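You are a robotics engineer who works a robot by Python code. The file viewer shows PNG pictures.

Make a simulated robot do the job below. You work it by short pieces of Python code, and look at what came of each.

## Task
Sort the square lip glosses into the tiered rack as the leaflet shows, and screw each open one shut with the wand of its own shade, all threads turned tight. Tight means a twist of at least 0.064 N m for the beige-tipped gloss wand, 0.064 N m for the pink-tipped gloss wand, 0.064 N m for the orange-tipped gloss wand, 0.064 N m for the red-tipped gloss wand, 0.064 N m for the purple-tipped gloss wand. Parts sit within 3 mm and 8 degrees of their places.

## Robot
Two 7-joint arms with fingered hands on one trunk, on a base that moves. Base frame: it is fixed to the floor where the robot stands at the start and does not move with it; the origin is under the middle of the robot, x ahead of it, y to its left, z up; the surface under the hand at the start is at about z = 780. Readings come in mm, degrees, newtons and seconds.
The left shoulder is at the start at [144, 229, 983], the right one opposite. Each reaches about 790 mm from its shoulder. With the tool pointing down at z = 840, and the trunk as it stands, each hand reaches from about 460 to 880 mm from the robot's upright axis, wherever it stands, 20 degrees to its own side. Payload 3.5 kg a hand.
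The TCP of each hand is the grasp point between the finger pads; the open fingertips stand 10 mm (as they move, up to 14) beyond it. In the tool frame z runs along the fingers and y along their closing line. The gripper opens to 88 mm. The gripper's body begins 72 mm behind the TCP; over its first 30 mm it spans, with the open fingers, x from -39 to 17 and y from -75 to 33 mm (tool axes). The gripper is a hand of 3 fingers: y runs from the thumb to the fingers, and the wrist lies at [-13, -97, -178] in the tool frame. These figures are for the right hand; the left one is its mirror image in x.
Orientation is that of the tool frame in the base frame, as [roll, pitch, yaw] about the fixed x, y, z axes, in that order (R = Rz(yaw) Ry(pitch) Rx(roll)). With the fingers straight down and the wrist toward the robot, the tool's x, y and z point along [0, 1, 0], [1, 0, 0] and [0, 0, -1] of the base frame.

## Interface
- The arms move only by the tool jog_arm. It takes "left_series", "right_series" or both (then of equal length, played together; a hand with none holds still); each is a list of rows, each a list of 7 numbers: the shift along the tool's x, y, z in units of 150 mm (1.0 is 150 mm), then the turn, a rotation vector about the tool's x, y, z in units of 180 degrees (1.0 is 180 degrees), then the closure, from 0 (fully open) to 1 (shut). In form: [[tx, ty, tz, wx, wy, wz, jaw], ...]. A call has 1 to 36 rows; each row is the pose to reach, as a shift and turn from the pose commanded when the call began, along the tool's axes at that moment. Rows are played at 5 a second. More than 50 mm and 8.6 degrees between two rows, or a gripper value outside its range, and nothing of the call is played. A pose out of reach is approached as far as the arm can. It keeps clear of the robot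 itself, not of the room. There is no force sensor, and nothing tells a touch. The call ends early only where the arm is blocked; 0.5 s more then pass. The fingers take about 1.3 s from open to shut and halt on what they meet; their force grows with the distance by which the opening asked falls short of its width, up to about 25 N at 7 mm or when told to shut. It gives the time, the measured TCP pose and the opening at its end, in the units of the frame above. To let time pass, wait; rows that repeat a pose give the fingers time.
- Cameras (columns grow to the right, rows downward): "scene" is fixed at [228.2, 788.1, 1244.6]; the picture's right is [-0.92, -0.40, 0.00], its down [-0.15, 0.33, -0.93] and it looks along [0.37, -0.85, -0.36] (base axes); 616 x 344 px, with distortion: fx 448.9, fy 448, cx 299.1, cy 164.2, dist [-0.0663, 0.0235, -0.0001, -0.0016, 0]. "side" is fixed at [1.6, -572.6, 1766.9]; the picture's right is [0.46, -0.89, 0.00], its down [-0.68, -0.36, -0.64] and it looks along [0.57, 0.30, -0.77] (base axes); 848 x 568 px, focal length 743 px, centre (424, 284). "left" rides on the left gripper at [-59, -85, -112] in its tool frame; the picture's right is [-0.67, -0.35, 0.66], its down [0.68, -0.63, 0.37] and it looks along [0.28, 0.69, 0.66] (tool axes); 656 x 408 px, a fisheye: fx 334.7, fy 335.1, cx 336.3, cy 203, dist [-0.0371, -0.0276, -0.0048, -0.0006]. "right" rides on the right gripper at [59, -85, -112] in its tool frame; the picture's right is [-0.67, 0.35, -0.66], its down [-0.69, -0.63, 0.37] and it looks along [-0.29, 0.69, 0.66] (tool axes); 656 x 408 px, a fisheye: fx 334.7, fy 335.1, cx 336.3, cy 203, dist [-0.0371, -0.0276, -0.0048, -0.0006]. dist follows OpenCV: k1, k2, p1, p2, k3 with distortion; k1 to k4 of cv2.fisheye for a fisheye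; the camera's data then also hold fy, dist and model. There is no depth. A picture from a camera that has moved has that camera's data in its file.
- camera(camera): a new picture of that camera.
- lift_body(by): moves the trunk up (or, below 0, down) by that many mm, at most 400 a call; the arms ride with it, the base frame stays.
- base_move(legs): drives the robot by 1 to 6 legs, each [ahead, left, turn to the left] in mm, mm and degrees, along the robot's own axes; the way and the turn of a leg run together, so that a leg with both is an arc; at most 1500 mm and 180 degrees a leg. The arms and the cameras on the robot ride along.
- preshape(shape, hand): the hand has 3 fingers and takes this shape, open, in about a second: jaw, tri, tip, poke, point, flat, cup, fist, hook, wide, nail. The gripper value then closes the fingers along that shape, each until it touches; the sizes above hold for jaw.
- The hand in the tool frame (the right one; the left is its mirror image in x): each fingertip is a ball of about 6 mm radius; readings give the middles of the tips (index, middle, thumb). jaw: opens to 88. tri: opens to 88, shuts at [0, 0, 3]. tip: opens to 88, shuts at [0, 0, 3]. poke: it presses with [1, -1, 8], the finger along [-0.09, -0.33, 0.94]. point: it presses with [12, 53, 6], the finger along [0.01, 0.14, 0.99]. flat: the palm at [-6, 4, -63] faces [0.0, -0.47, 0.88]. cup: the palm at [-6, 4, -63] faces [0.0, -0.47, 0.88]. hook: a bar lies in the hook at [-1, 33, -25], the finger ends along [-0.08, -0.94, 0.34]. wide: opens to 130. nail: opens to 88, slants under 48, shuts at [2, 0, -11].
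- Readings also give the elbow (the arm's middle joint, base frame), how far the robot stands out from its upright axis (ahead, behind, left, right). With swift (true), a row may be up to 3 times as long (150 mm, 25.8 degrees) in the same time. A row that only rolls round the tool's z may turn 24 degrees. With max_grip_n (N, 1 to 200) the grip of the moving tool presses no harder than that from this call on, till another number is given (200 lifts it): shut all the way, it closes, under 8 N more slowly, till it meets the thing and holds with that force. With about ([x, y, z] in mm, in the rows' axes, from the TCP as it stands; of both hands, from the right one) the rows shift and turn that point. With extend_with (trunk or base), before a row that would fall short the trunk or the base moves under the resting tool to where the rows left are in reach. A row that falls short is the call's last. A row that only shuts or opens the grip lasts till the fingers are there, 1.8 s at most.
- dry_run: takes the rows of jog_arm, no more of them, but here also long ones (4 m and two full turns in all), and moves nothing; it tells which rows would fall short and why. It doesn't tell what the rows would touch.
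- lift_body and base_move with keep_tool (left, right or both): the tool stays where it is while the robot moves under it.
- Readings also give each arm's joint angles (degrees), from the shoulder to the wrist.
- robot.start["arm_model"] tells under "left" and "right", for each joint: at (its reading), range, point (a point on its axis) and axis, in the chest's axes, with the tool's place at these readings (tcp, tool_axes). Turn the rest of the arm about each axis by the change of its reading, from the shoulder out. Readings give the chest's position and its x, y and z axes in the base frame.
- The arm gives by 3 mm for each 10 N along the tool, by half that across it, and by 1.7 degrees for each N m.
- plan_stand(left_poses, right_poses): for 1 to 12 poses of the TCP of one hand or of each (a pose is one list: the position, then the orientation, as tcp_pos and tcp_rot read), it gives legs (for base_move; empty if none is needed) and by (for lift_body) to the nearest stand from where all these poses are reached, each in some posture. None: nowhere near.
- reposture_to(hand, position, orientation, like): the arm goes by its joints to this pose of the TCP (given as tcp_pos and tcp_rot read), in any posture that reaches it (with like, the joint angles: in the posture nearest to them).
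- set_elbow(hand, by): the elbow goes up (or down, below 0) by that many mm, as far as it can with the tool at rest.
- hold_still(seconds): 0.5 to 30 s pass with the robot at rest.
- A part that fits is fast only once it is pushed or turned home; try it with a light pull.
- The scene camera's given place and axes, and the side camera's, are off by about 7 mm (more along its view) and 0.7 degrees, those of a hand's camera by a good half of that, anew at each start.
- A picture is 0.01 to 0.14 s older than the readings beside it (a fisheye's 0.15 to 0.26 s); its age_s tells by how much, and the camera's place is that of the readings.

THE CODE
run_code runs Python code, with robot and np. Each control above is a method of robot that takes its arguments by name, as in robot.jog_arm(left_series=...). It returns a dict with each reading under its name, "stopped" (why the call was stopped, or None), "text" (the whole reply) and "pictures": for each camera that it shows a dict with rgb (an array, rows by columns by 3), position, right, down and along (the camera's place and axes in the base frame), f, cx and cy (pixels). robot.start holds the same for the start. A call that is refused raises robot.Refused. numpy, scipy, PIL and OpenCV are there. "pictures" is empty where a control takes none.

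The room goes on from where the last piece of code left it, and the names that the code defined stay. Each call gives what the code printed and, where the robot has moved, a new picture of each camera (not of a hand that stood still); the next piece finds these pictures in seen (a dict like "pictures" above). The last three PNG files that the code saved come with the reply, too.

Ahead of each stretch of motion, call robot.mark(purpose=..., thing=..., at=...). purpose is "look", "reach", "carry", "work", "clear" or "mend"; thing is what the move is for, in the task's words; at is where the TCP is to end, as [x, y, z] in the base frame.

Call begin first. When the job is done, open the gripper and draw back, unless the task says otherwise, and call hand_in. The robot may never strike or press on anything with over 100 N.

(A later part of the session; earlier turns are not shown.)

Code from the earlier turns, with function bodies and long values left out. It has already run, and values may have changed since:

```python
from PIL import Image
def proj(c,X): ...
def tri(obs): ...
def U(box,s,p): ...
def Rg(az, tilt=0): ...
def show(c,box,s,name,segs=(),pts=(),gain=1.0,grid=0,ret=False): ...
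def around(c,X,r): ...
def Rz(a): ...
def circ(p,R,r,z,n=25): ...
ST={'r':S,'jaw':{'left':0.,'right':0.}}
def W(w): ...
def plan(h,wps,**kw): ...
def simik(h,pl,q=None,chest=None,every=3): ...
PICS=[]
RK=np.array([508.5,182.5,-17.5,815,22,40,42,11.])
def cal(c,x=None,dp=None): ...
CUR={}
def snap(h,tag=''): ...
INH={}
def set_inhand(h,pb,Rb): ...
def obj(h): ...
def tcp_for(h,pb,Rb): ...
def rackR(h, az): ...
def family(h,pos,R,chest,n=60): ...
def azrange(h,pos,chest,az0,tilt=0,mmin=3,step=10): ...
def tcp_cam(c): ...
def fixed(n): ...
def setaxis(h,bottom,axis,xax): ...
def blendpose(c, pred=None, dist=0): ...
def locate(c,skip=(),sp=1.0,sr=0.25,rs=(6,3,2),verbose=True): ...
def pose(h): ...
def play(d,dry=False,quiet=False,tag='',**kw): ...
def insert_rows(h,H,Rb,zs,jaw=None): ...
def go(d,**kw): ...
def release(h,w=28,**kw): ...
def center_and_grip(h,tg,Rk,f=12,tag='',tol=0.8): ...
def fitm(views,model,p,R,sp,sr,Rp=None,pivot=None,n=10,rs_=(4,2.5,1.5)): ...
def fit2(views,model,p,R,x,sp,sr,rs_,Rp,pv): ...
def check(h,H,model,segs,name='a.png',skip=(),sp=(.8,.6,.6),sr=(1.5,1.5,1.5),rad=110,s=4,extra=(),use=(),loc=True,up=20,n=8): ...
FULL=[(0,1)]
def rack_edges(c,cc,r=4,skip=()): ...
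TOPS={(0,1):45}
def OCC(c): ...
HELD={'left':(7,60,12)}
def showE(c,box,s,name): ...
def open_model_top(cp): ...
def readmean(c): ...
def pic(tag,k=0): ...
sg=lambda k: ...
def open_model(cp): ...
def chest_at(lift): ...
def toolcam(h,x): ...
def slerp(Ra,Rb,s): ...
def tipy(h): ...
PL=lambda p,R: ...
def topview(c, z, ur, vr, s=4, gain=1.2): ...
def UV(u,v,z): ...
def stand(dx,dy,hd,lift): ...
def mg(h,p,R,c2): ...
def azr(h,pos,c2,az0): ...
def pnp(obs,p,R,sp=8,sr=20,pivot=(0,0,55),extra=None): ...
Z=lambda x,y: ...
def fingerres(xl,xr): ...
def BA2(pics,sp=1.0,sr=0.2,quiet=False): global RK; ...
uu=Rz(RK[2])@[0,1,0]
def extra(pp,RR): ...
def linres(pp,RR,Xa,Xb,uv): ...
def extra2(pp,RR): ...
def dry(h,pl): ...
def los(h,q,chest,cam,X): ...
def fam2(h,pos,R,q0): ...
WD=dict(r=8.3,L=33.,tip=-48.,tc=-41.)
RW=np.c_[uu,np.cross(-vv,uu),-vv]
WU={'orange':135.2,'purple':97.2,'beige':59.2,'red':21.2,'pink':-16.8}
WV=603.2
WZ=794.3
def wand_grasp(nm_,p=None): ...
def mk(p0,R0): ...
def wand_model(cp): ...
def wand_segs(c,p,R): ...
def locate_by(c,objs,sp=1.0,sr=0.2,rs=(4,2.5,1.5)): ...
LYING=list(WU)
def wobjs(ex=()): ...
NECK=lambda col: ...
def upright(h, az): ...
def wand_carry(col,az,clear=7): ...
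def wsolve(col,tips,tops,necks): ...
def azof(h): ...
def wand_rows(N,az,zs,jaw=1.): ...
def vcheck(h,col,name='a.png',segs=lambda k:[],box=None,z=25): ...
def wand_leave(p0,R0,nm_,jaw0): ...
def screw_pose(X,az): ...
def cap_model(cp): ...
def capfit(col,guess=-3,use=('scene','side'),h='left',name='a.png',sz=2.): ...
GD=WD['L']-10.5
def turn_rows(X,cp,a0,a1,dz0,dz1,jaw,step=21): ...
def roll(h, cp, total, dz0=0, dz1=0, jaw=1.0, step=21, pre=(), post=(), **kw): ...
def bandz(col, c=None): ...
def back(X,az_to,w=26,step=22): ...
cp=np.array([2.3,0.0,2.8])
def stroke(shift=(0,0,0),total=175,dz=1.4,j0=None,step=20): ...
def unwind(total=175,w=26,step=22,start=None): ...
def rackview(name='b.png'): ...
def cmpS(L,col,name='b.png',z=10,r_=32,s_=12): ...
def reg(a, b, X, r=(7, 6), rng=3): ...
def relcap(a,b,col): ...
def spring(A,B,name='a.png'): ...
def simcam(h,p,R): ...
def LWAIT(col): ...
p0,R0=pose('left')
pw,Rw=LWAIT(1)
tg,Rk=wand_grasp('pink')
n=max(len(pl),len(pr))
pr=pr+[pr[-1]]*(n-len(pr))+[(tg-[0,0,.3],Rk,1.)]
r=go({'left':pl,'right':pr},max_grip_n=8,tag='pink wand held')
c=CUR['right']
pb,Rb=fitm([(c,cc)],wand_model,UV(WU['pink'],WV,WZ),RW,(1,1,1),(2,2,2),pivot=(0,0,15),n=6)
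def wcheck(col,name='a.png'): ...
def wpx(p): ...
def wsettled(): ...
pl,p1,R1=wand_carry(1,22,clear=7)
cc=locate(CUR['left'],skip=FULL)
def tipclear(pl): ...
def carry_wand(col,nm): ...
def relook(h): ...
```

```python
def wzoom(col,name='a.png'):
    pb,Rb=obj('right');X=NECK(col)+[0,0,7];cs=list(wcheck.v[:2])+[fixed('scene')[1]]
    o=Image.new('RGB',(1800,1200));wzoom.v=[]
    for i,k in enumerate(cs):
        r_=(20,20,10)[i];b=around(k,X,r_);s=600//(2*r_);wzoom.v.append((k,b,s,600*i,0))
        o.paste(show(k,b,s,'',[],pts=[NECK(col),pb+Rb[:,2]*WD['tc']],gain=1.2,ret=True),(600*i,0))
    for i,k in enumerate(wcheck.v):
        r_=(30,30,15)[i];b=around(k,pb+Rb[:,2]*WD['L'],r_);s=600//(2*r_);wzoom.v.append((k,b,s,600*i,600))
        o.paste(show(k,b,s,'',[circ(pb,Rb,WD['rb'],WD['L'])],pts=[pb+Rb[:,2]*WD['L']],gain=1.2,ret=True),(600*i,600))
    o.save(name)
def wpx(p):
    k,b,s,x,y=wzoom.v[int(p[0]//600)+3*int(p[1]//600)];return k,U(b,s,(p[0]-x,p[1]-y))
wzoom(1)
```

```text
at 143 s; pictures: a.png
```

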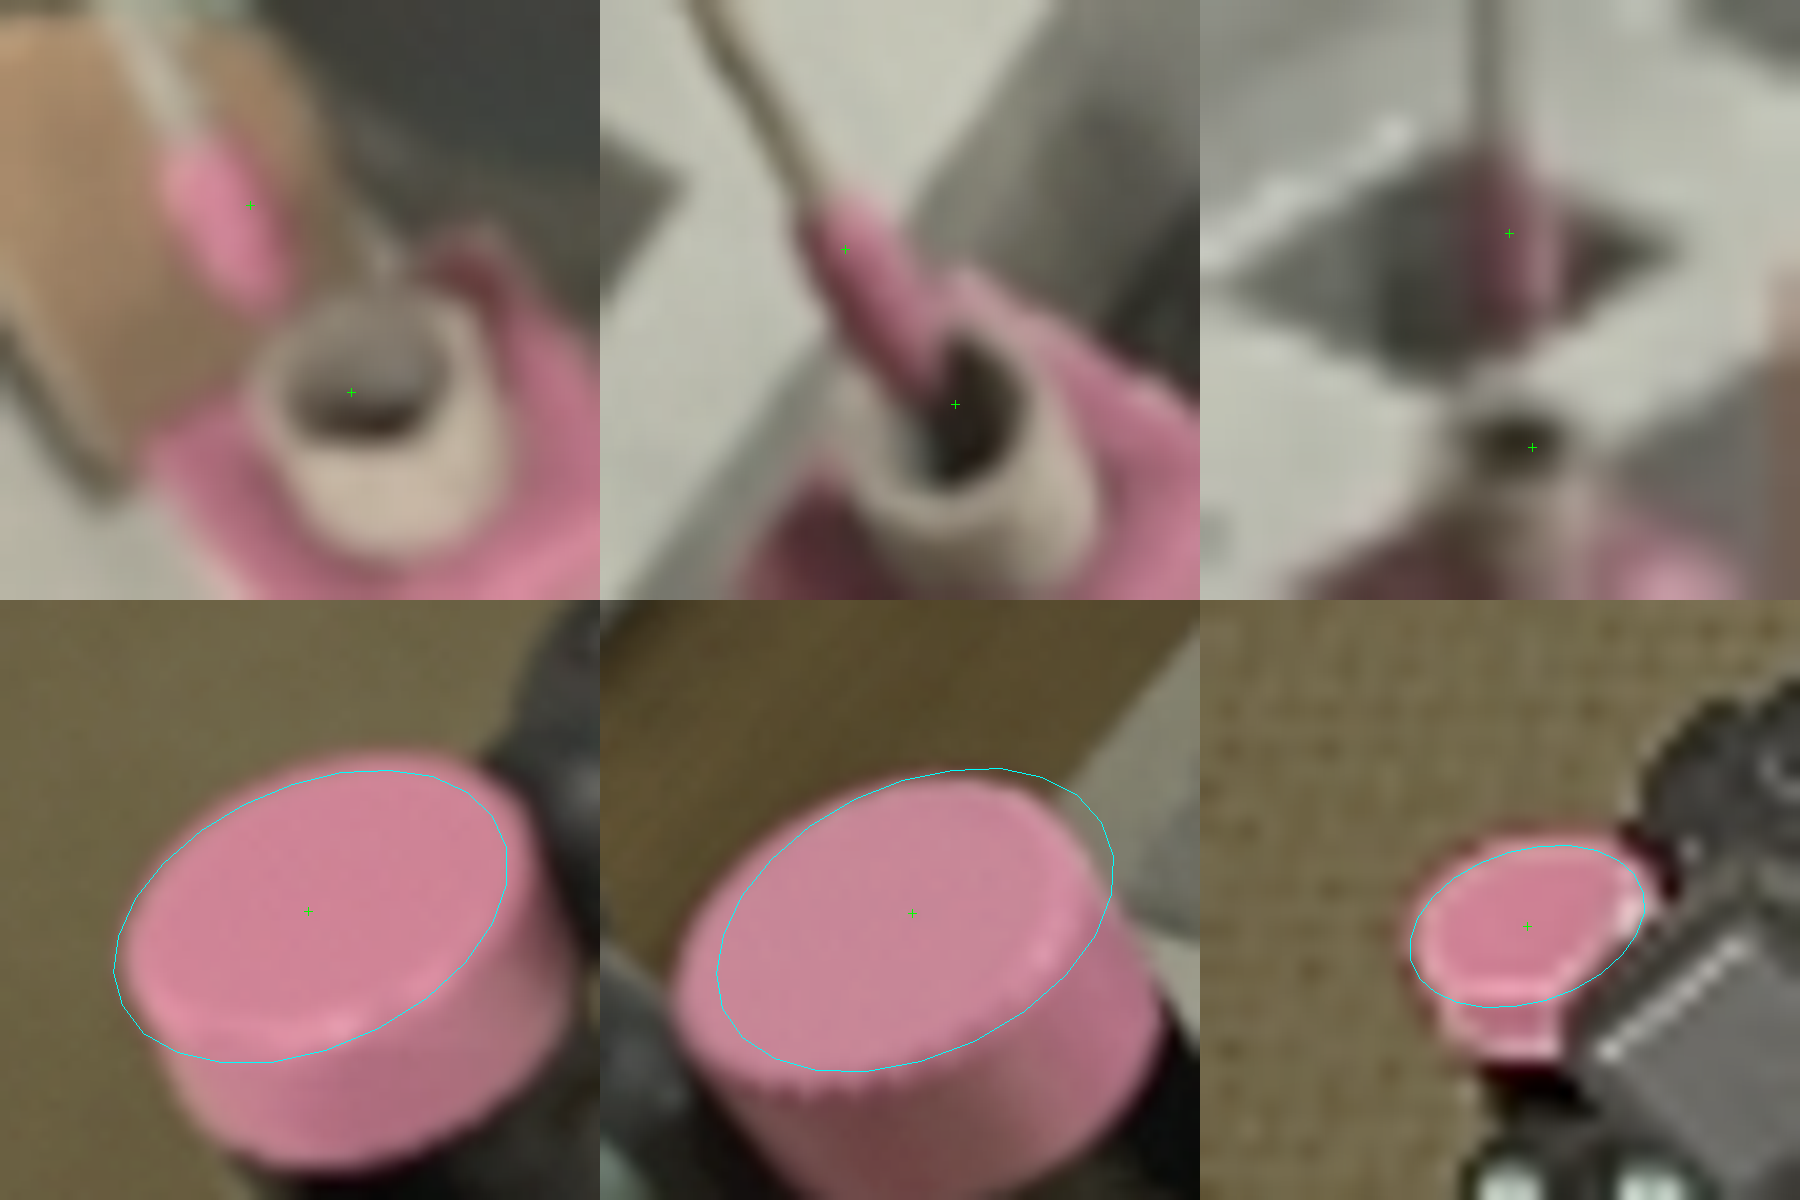

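```python
N=wsolve(1,[(228,228),(870,295),(1512,252)],[(326,895),(880,935),(1530,915)],[(365,375),(950,410),(1516,440)])
T_,e=tri([wpx(p) for p in [(228,228),(870,295),(1512,252)]]);print('direct',Rz(RK[2]).T@(T_-N),e)
```

```text
neck-model [0.62 0.29 0.07] [array([-0.3,  0.3]), array([-0.7, -0.5]), array([0.1, 0.2])]
pnp res [-1.14 -0.77 -0.2  -1.35  0.6   0.31  0.35 -0.02  0.46  0.71  0.71  0.18] x [ 0.87  0.76 -0.69  0.12  1.92 -0.01]
in hand [-15.13  -0.37  10.85] axis [ 87.85   4.43 -47.56] xaxis [-3.91 99.9   2.07]
tip-neck [-2.13  1.79  6.15] lean [1.53 0.64]
direct [-1.69  1.87 12.88] [array([-0.1, -0.4]), array([-0.3, -0.6]), array([0.2, 0.3])]
at 143 s; pictures: none, as the robot has not moved
```

```python
N=N+Rz(RK[2])@np.array([-.3,0,0]);az=azof('right')
rows=wand_rows(N,az,[55,53.5,51,48,45]);robot.mark(purpose='carry',thing='pink-tipped gloss wand',at=list(rows[-1][0]))
go({'right':rows},tag='pink entering');relook('left');wcheck(1,'b.png');wzoom(1)
```

```text
right [480.84 231.87 923.14] [174.83 -61.56 116.56] read-cmd [-1.28 -1.16 -1.52] w 13.9 rows 5 
   q [80.0, 39.6, -93.3, 94.1, 113.4, 6.0, 33.4] elb [348.6, -199.4, 1122.1] t 144.4
locate n 47 in 38 rms px 0.27 shift from first guess [ 0.04 -0.43 -0.24 -0.03 -0.01  0.02]
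locate n 17 in 9 rms px 0.36 shift from first guess [-0.   -0.15  0.33 -0.07 -0.04  0.11]
tip-neck [-0.11 -0.47 -5.2 ] lean [0.06 0.04]
at 144 s; pictures: scene, right, side, b.png, a.png
```

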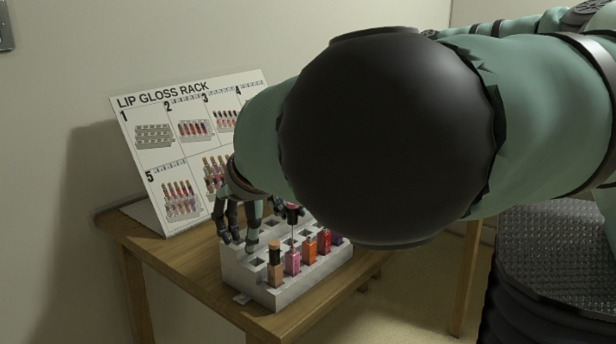

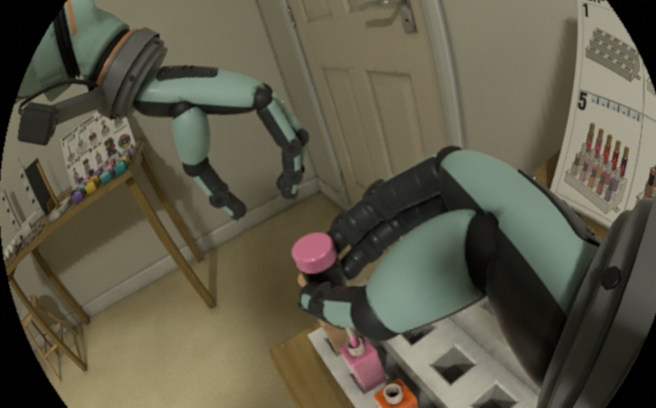

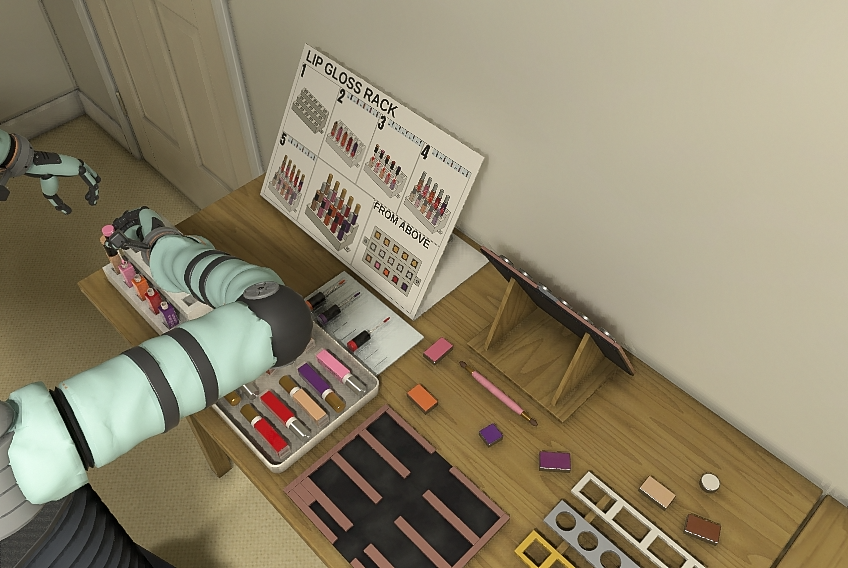

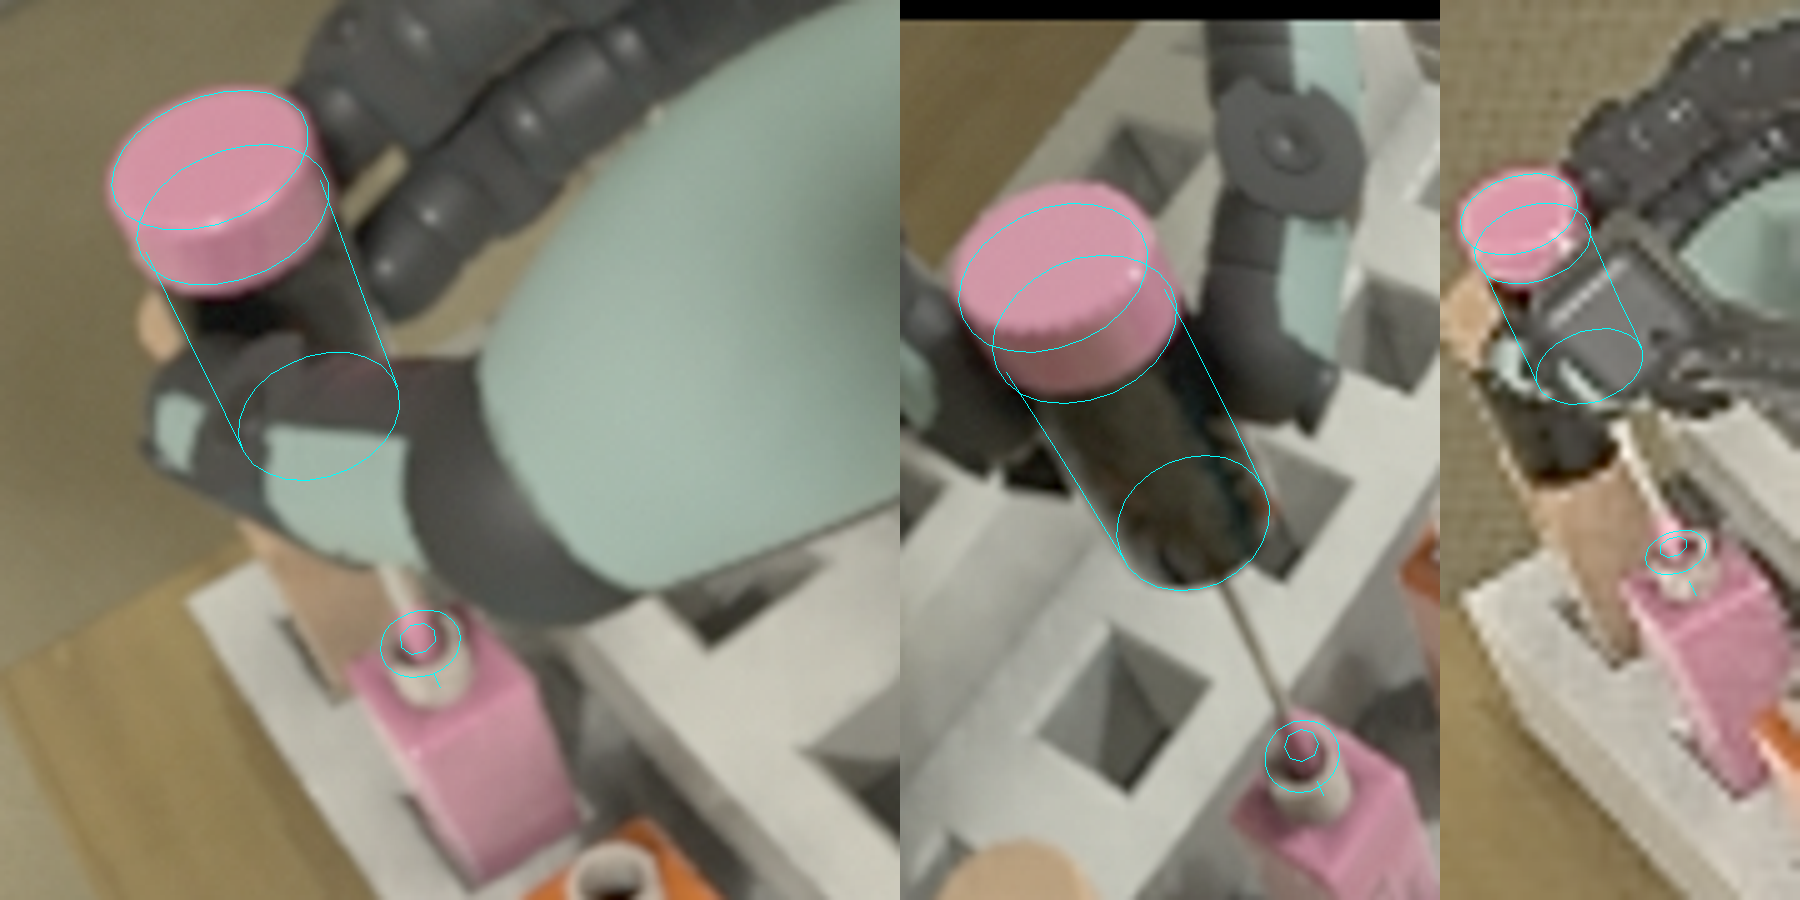

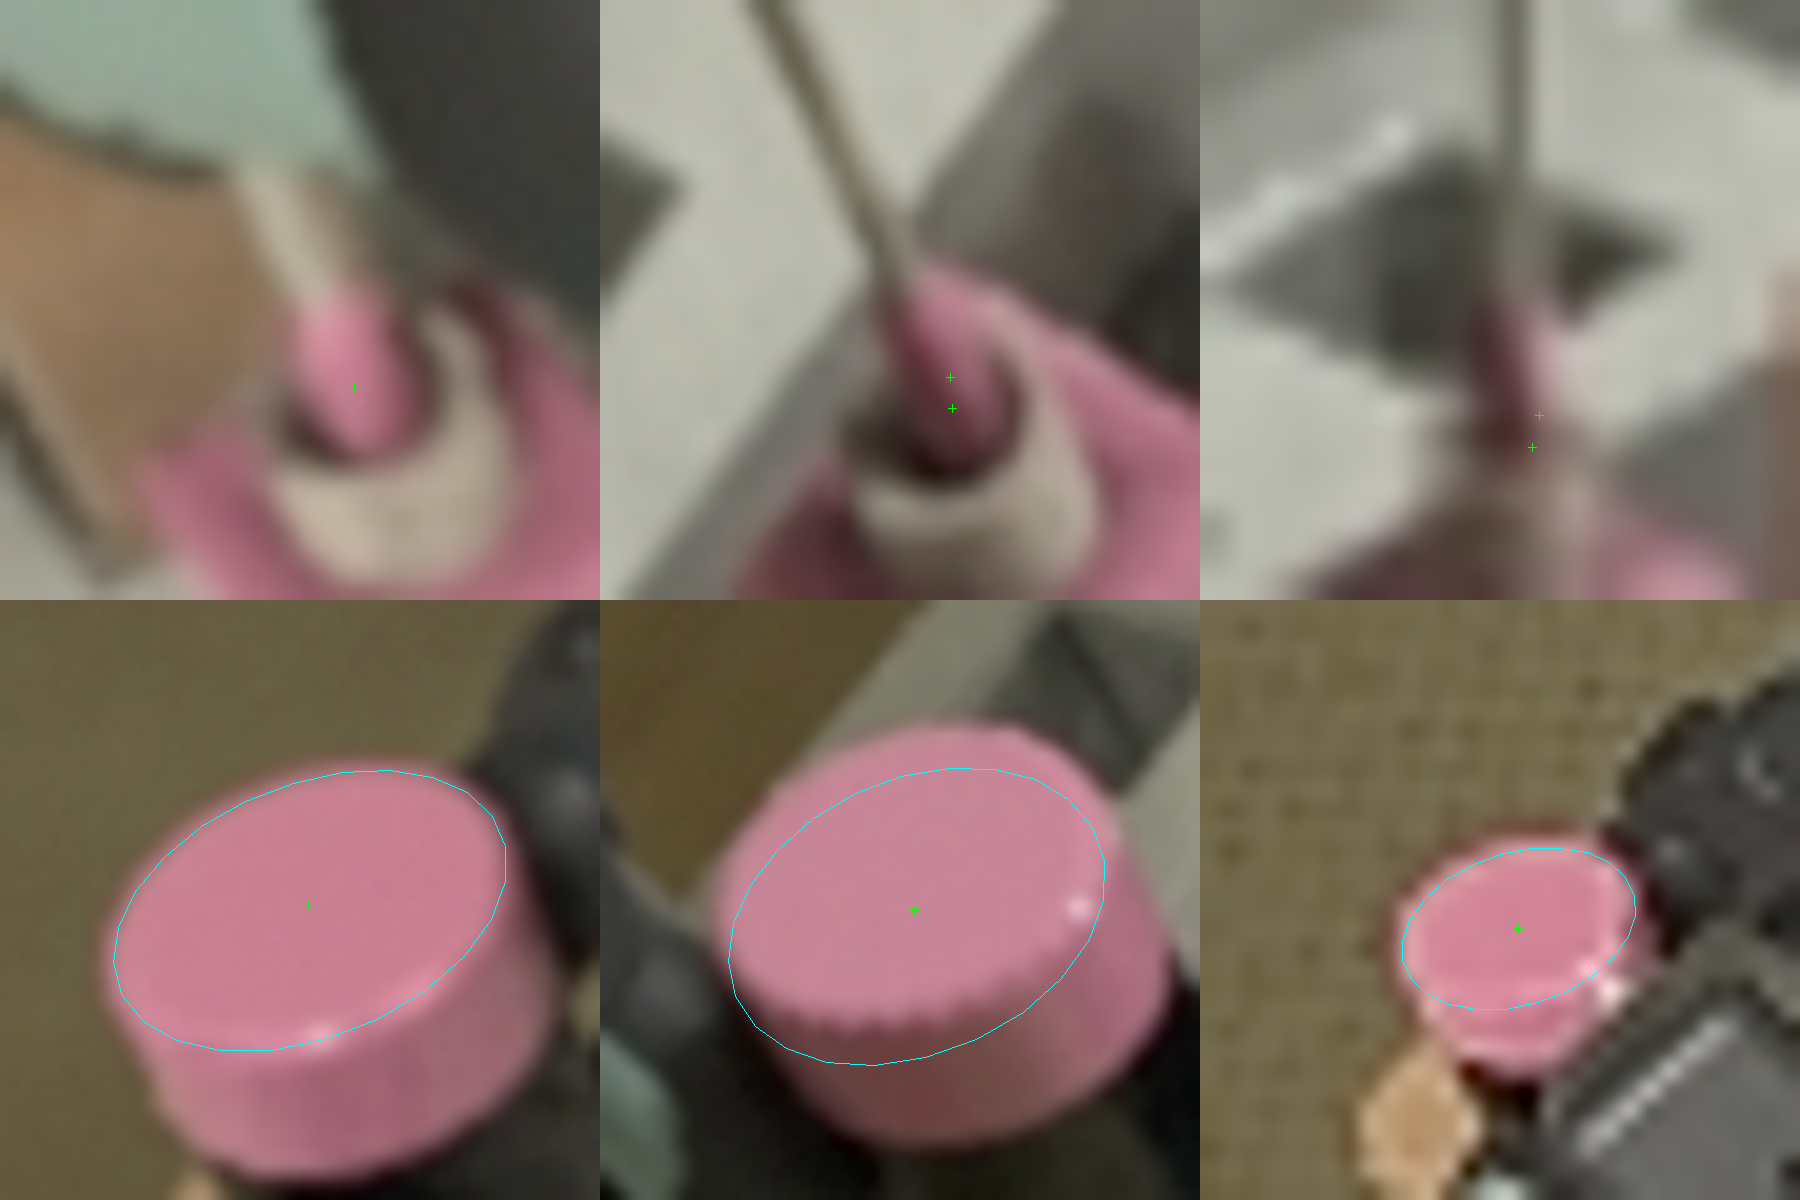

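```python
N2=wsolve(1,[(358,378),(955,375),(1522,385)],[(306,903),(912,875),(1520,920)],[(352,402),(947,408),(1516,440)])
N=(N+N2)/2;N[2]=NECK(1)[2];az=azof('right');print(az)
rows=wand_rows(N,az,[41,33,23,13,5,0,-2]);robot.mark(purpose='carry',thing='pink-tipped gloss wand',at=list(rows[-1][0]))
go({'right':rows},tag='pink down');cl=relook('left');cc=locate(CUR['right'],skip=FULL);pb,Rb=obj('right');print('foot-neck',Rz(RK[2]).T@(pb-NECK(1)))
def two(X,segs,name='a.png',r_=60,s_=7):
    o=Image.new('RGB',(2*r_*s_*2+420,2*r_*s_))
    for i,h in enumerate(('right','left')): k=cal(CUR[h]);o.paste(show(k,around(k,X,r_),s_,'',segs(k),gain=1.5,ret=True),(2*r_*s_*i,0))
    for i,h in enumerate(('scene','side')): k=fixed(h)[1];o.paste(show(k,around(k,X,21),10,'',segs(k),gain=1.5,ret=True),(4*r_*s_,420*i))
    o.save(name)
two(NECK(1)+[0,0,10],lambda k:wand_segs(k,pb,Rb)[:5])
```

```text
neck-model [0.09 0.32 0.33] [array([ 0.4, -0.7]), array([-0.2,  0.1]), array([0.4, 0.1])]
pnp res [-1.27 -0.11 -1.1  -1.49  1.27  0.97  0.72 -0.74  0.96  0.84  0.06  0.6 ] x [-0.25 -0.68  0.98  0.62 -0.16 -0.  ]
in hand [-14.44  -0.72  10.03] axis [ 87.44   3.76 -48.37] xaxis [-3.33 99.93  1.75]
tip-neck [-0.28 -0.78 -4.55] lean [ 0.1 -0.6]
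22.128578485182842
right [481.44 232.63 875.53] [175.4  -61.04 116.08] read-cmd [ 0.05 -1.04 -0.25] w 14.0 rows 7 
   q [66.5, 35.1, -81.7, 87.3, 107.5, -3.2, 31.0] elb [325.1, -195.8, 1052.9] t 146.1
locate n 40 in 31 rms px 0.36 shift from first guess [ 0.27 -0.51 -0.36 -0.   -0.02 -0.02]
locate n 6 in 5 rms px 0.08 shift from first guess [-0.36  1.17 -0.08  0.18  0.06  0.08]
foot-neck [-0.74  1.34 -1.92]
at 146 s; pictures: scene, right, side
```

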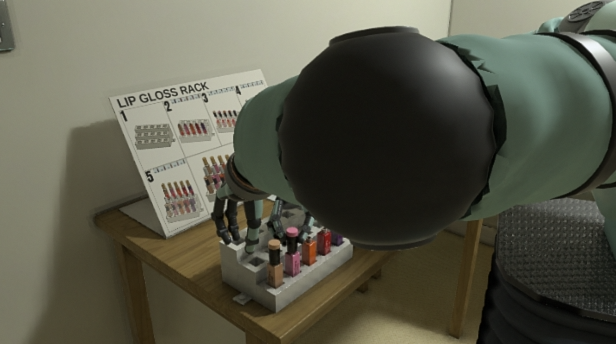

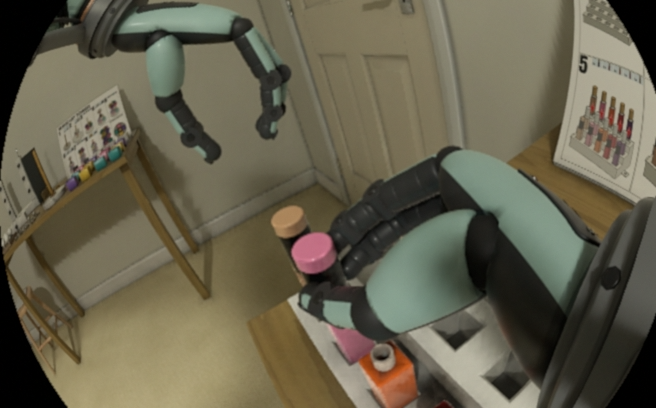

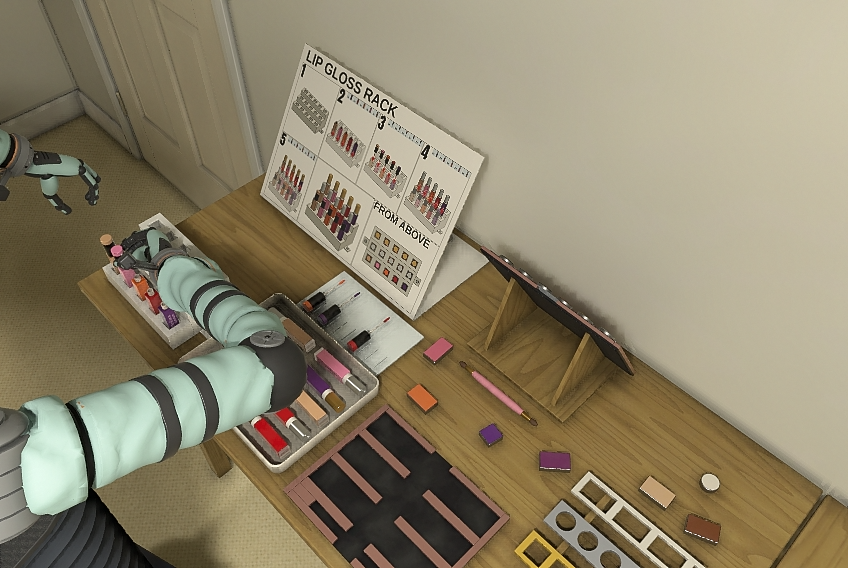

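```python
def two(X,segs,name='a.png',r_=57,s_=6):
    w=2*r_*s_;o=Image.new('RGB',(2*w+342,w))
    for i,h in enumerate(('right','left')): k=cal(CUR[h]);o.paste(show(k,around(k,X,r_),s_,'',segs(k),gain=1.5,ret=True),(w*i,0))
    for i,h in enumerate(('scene','side')): k=fixed(h)[1];o.paste(show(k,around(k,X,19),9,'',segs(k),gain=1.5,ret=True),(2*w,342*i))
    o.save(name)
two(NECK(1)+[0,0,10],lambda k:wand_segs(k,pb,Rb)[:5])
```

```text
at 146 s; pictures: a.png
```

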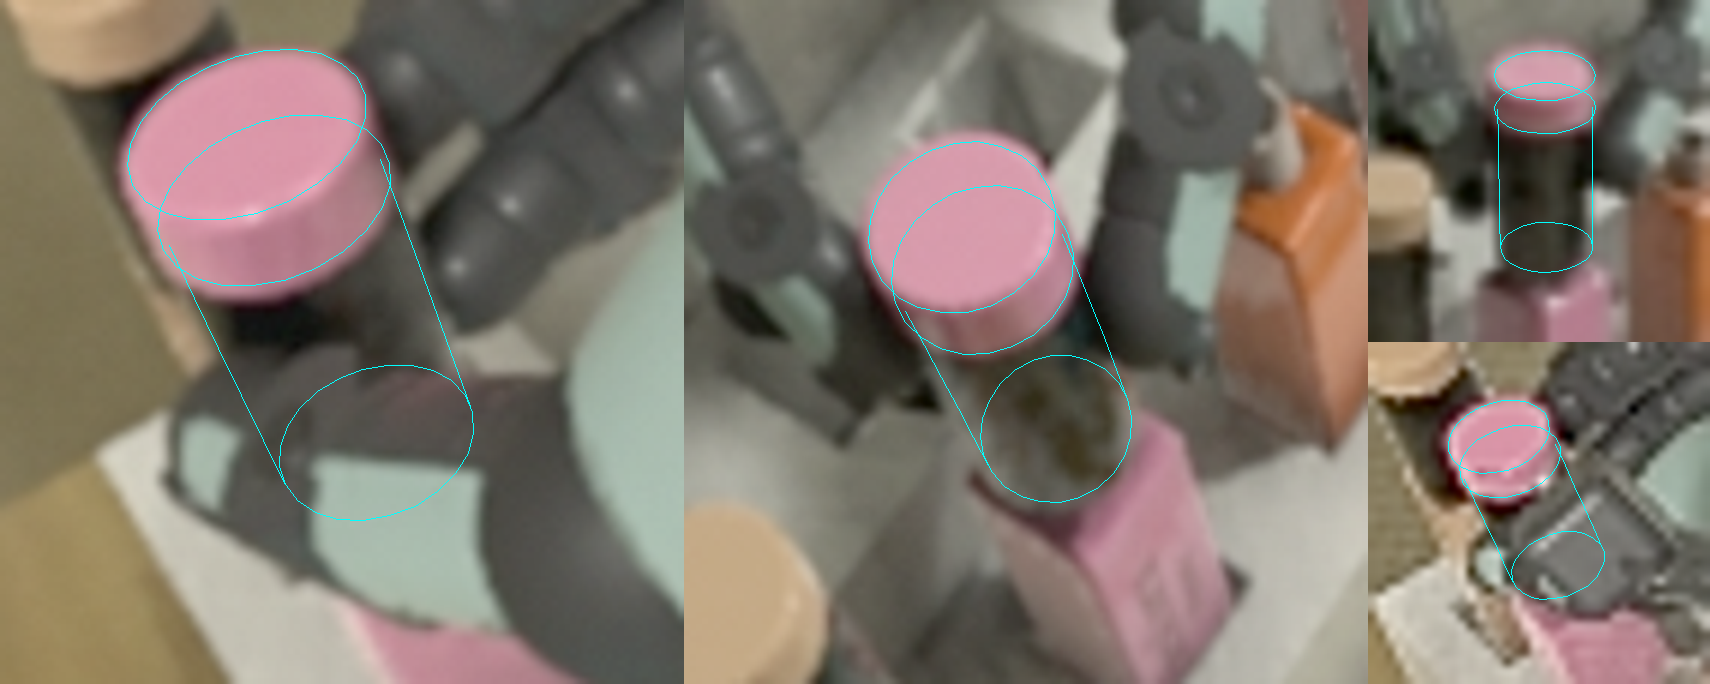

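```python
def swap(col,nm,nxt,az=15,rplan=None):
    robot.mark(purpose='clear',thing=nm+'-tipped gloss wand',at=list(pose('right')[0]))
    release('right',28,tag='wand released',quiet=True);HELD.clear();TOPS[(0,col)]=75
    pr=rplan() if rplan else wand_leave(*pose('right'),nxt,W(28))
    p1,R1=screw_pose(NECK(col)+[0,0,32+20],az);p0,R0=pose('left')
    pl=plan('left',[(p1+uu*12+[0,0,4],slerp(R0,R1,.92),W(25)),(p1,R1,W(25),15)],blend=15)
    pl=[(p0,R0,ST['jaw']['left'])]*4+pl
    n=max(len(pl),len(pr));print('hand gap',[int(np.linalg.norm(pl[min(i,len(pl)-1)][0]-pr[min(i,len(pr)-1)][0])) for i in range(n)])
    robot.mark(purpose='reach',thing=nm+'-tipped gloss wand',at=list(p1))
    go({'left':pl,'right':pr},tag='over '+nm+' cap')
    return capfit(col,-2.5)
pb,Rb=swap(1,'pink','orange')
print([ (j['range']) for j in robot.start['arm_model']['left']['joints']] if 'joints' in robot.start['arm_model']['left'] else robot.start['arm_model']['left'].keys())
```

```text
hand gap [116, 125, 138, 154, 167, 173, 179, 187, 197, 208, 224, 248, 274, 291, 302, 313, 317]
left [481.38 232.51 914.95] [-179.79   -0.01  105.22] read-cmd [0.19 0.05 0.05] w 25.2 rows 17 
   q [87.3, 46.9, -86.6, 116.3, 79.7, -104.2, 142.2] elb [345.0, 497.1, 1172.9] t 151.8
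right [597.94 -47.17 819.71] [-179.74   21.83  162.27] read-cmd [-0.45 -0.12 -0.39] w 24.4 rows 17 
   q [67.0, 54.2, -77.5, 81.2, 94.0, -31.4, -33.6] elb [295.7, -277.7, 1099.1] t 151.8
locate n 80 in 49 rms px 0.37 shift from first guess [ 1.26  0.03  0.   -0.28 -0.43  0.11]
fit n 103/120 in 83 x [ 0.42  1.24 -0.29 -0.66  0.61 -0.  ] sd [0.28 0.31 0.4  0.57 0.6  0.01] costs [np.float64(43.8), np.float64(43.9), np.float64(43.9), np.float64(44.0)]
cap foot - neck top [ 0.06  1.37 -2.79] lean [0.61 0.66]
dict_keys(['at', 'range', 'point', 'axis', 'slides', 'tcp', 'tool_axes'])
at 152 s; pictures: scene, right, left, side, a.png
```

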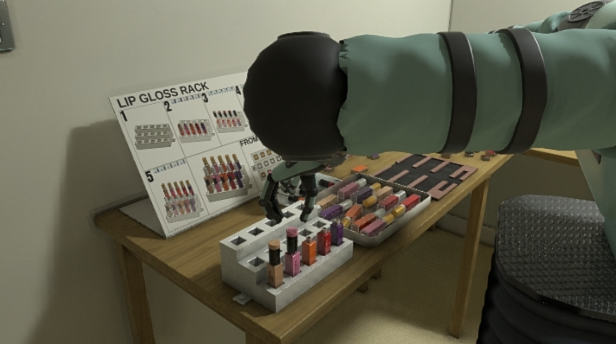

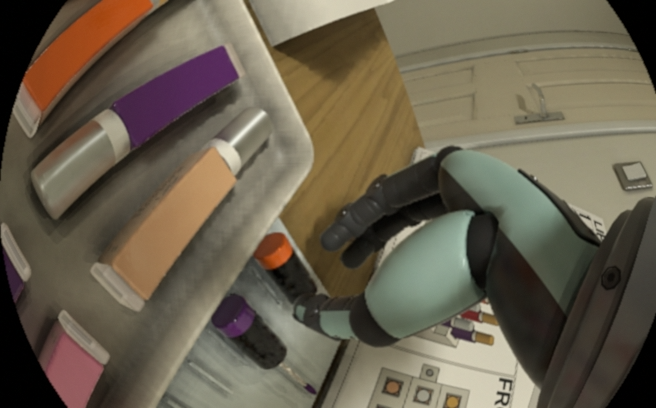

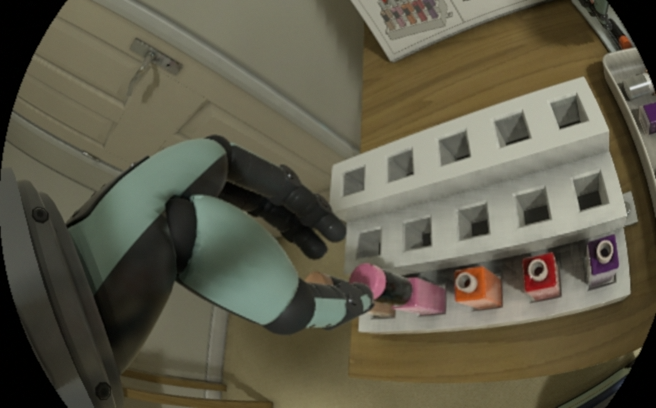

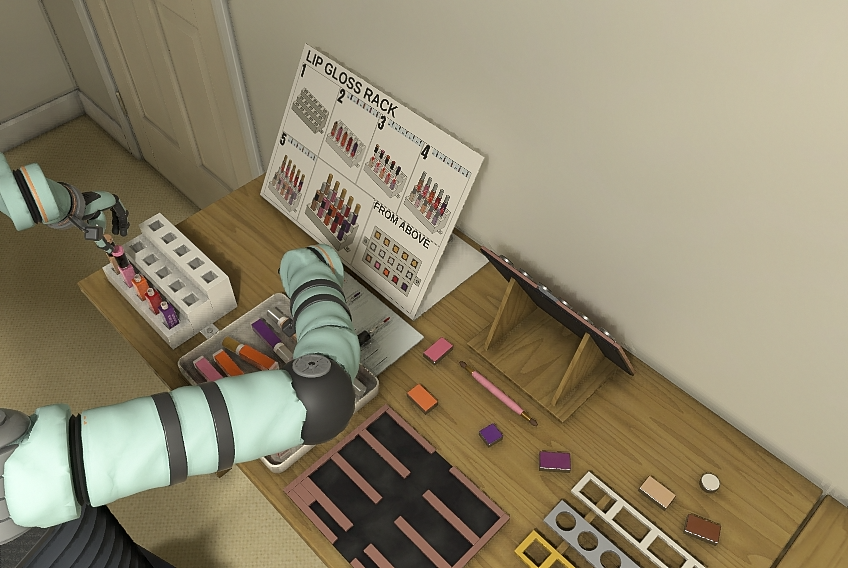

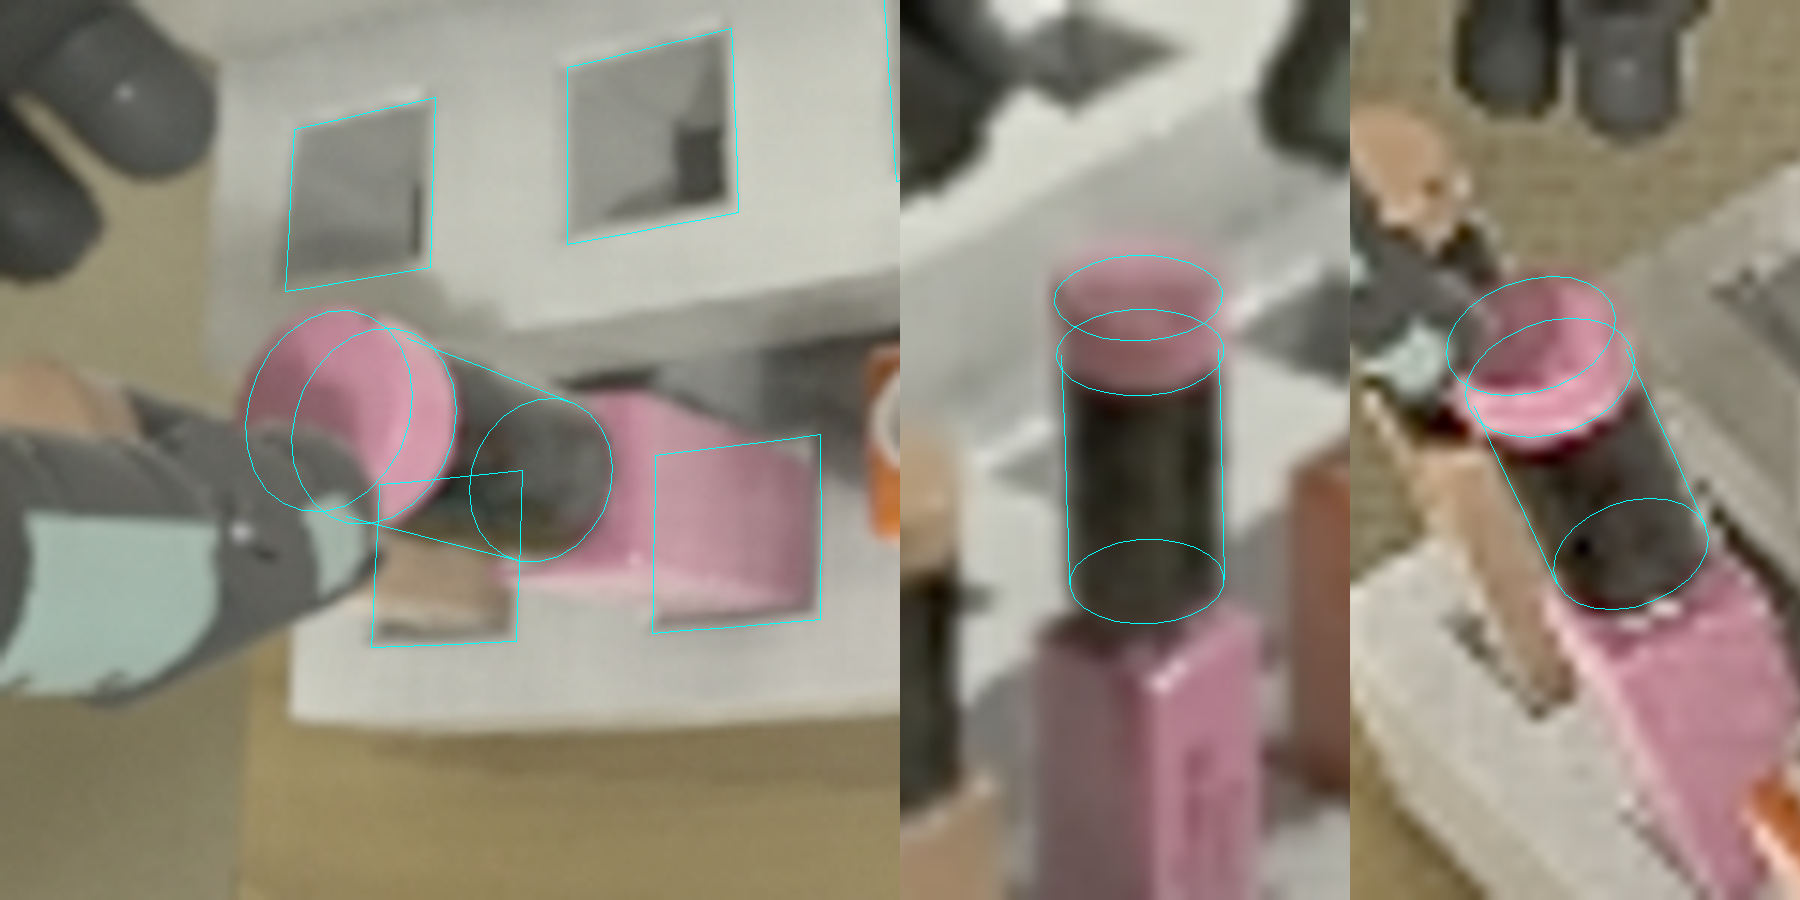

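```python
print(robot.start['arm_model']['left']['range'])
def about_rows(p,R,total,dz,jaw,step=21):
    n=int(np.ceil(abs(total)/step));return [(p+R@cp-R@Rz(total*k/n)@cp+R[:,2]*dz*k/n,R@Rz(total*k/n),jaw) for k in range(1,n+1)]
def screw_target(pb,Rb,col,az=15):
    X=pb+Rb[:,2]*GD;X[:2]=.65*X[:2]+.35*NECK(col)[:2];R=Rg(az);return X-R@cp,R
p1,R1=screw_target(pb,Rb,1);print(p1,pose('left')[0])
down=plan('left',[(p1,R1,W(25),14)])
for tot in(180,190,200,210): print(tot,dry('left',down+about_rows(p1,R1,tot,1.4,W(25))))
```

```text
[[-66.0, 170.0], [-23.0, 147.0], [-147.0, 147.0], [2.0, 144.0], [-164.0, 164.0], [-164.0, 164.0], [-172.0, 172.0]]
[481.48 233.22 884.12] [483.32 232.12 915.06]
180 left hand would fall short: row 13 (row 13: the arm would meet the robot's body; short by 0.0 mm and 112.0 degrees; another posture of the arm reaches the last pose; with extend_with the robot looks for a place from which the rows are in reach)
190 left hand would fall short: row 14 (row 14: the arm would meet the robot's body; short by 0.0 mm and 101.0 degrees; another posture of the arm reaches the last pose; with extend_with the robot looks for a place from which the rows are in reach)
200 left hand would fall short: row 13, 14 (row 13: the arm would meet the robot's body; short by 0.0 mm and 112.0 degrees; another posture of the arm reaches the last pose; with extend_with the robot looks for a place from which the rows are in reach)
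210 left hand would fall short: row 13, 14 (row 13: the arm would meet the robot's body; short by 1.0 mm and 102.0 degrees; another posture of the arm reaches the last pose; with extend_with the robot looks for a place from which the rows are in reach)
at 152 s; pictures: scene, side
```

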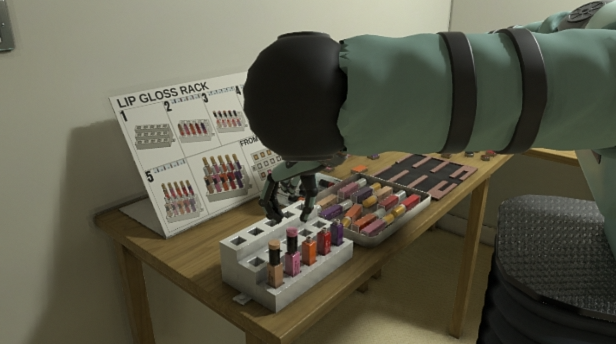

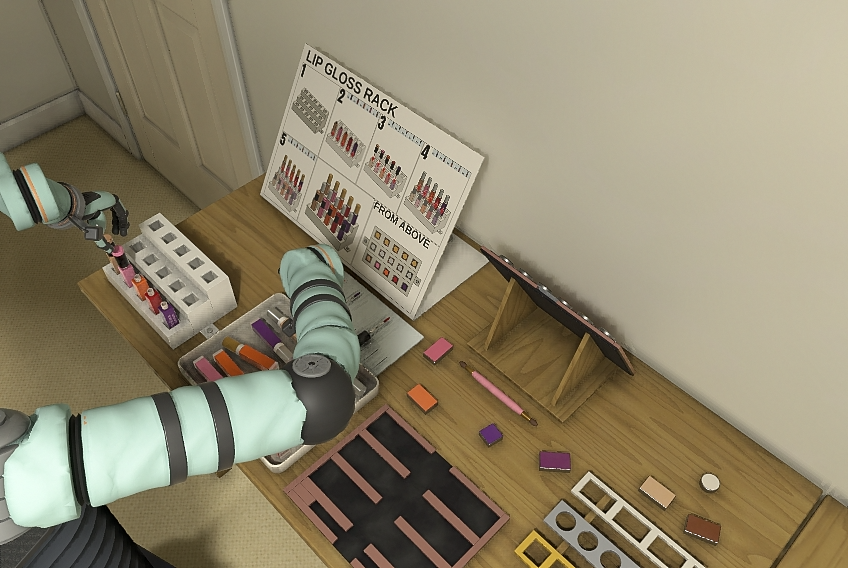

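```python
for az,tot in((15,172),(15,175),(22,180),(25,182),(30,187)):
    p1,R1=screw_target(pb,Rb,1,az);down=plan('left',[(p1,R1,W(25),14)]);rows=down+about_rows(p1,R1,tot,1.4,W(25));rows+=about_rows(*rows[-1][:2],-tot,0,W(25),22)
    print(az,tot,dry('left',rows))
simik('left',rows,every=2)
```

```text
15 172 every row is in reach
15 175 every row is in reach
22 180 every row is in reach
25 182 every row is in reach
30 187 every row is in reach
0 [483. 232. 911.] [  85.   46.  -85.  115.   79. -107.  144.] 0.0 28 [ 345.  492. 1158.]
2 [482. 233. 888.] [  84.   41.  -86.  110.   84. -114.  157.] 0.0 15 [ 352.  473. 1143.]
4 [481. 233. 884.] [  76.   46.  -80.  115.   70. -102.  131.] 0.0 29 [ 333.  507. 1118.]
6 [480. 233. 884.] [ 70.  56. -75. 115.  63. -64.  71.] 0.0 29 [ 301.  558. 1118.]
8 [479. 235. 883.] [ 74.  58. -78. 102. 105. -46.  -8.] 0.0 42 [ 304.  558. 1137.]
10 [479. 236. 883.] [ 68.  45. -62.  82. 135. -87. -48.] 0.0 29 [ 322.  513. 1088.]
12 [480. 238. 883.] [  74.   31.  -63.   63.  151. -125.  -67.] 0.0 13 [ 350.  441. 1088.]
14 [479. 236. 883.] [ 62.  40. -50.  81. 130. -97. -42.] 0.0 34 [ 313.  504. 1055.]
16 [479. 235. 883.] [ 54.  49. -49. 101.  99. -71.  -2.] 0.0 43 [ 278.  550. 1046.]
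18 [480. 233. 883.] [ 54.  49. -54. 114.  66. -78.  62.] 0.0 30 [ 276.  553. 1045.]
20 [481. 233. 883.] [  56.   39.  -57.  114.   66. -118.  122.] 0.0 30 [ 298.  502. 1025.]
21 [482. 233. 883.] [  62.   34.  -62.  109.   81. -138.  155.] 0.0 17 [ 319.  473. 1038.]
at 152 s; pictures: scene, side
```

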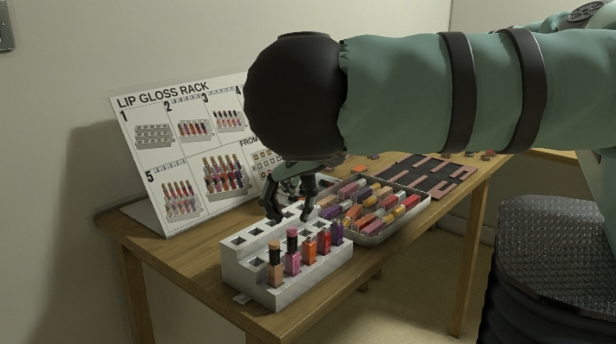

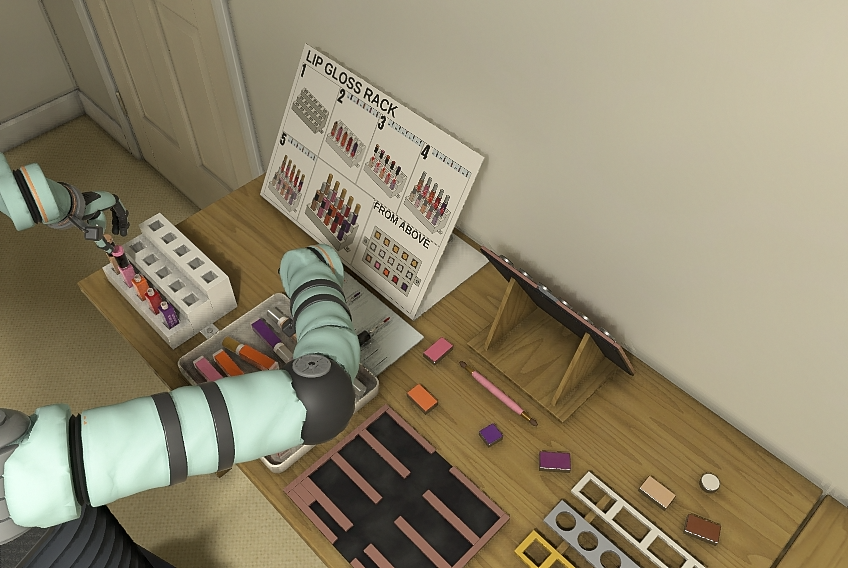

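```python
def first_stroke(col,nm,pb,Rb,tot=172,az=15):
    p1,R1=screw_target(pb,Rb,col,az);rows=plan('left',[(p1,R1,W(25),14)])+[(p1,R1,1.)]+about_rows(p1,R1,tot,1.4,1.,20)
    rows+=unwind(tot,24,start=rows[-1][:2]);robot.mark(purpose='work',thing=nm+'-tipped gloss wand',at=list(p1))
    go({'left':rows},max_grip_n=10,tag=nm+' s1');return after(col,-4)
GAP={}
def after(col,guess):
    pb,Rb=capfit(col,guess,name='b.png');p,R=pose('left');after.e=R.T@(pb+Rb[:,2]*GD-p)-cp;print('cap in tool - wanted',after.e)
    cc=cal(CUR['left']);GAP.setdefault(col,[]).append(show(cc,around(cc,pb+[0,0,0],22),10,'',gain=1.8,ret=True));L=GAP[col][-4:]
    o=Image.new('RGB',(440*len(L),440))
    for k,i in enumerate(L): o.paste(i,(440*k,0))
    o.save('a.png');return pb,Rb
def next_stroke(col,nm,k,tot=172,f=10,dz=1.3):
    sh=np.clip(after.e*.6,-1.5,1.5);sh=sh if np.linalg.norm(sh)>.7 else (0,0,0)
    rows=stroke(sh,total=tot,dz=dz);rows+=unwind(tot,24,start=rows[-1][:2]);robot.mark(purpose='work',thing=nm+'-tipped gloss wand',at=list(rows[-1][0]))
    go({'left':rows},max_grip_n=f,tag=f'{nm} s{k}');return after(col,-2.6-1.35*k)
pb,Rb=first_stroke(1,'pink',pb,Rb)
```

```text
left [480.35 233.41 883.23] [-179.91   -0.1   104.91] read-cmd [-3.22  0.54  1.46] w 23.2 rows 23 
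   q [76.3, 44.5, -80.0, 114.8, 73.6, -108.9, 139.7] elb [336.6, 497.7, 1116.2] t 158.6
locate n 74 in 44 rms px 0.34 shift from first guess [-0.6  -0.17  0.57 -0.09 -0.19 -0.09]
fit n 98/120 in 79 x [ 0.76  0.74 -0.25 -0.53  0.9   0.  ] sd [0.32 0.32 0.4  0.58 0.62 0.01] costs [np.float64(49.9), np.float64(50.8), np.float64(51.0), np.float64(51.0)]
cap foot - neck top [ 0.56  1.01 -4.26] lean [0.9  0.53]
cap in tool - wanted [-0.26  1.95  1.25]
at 159 s; pictures: scene, left, side, b.png, a.png
```

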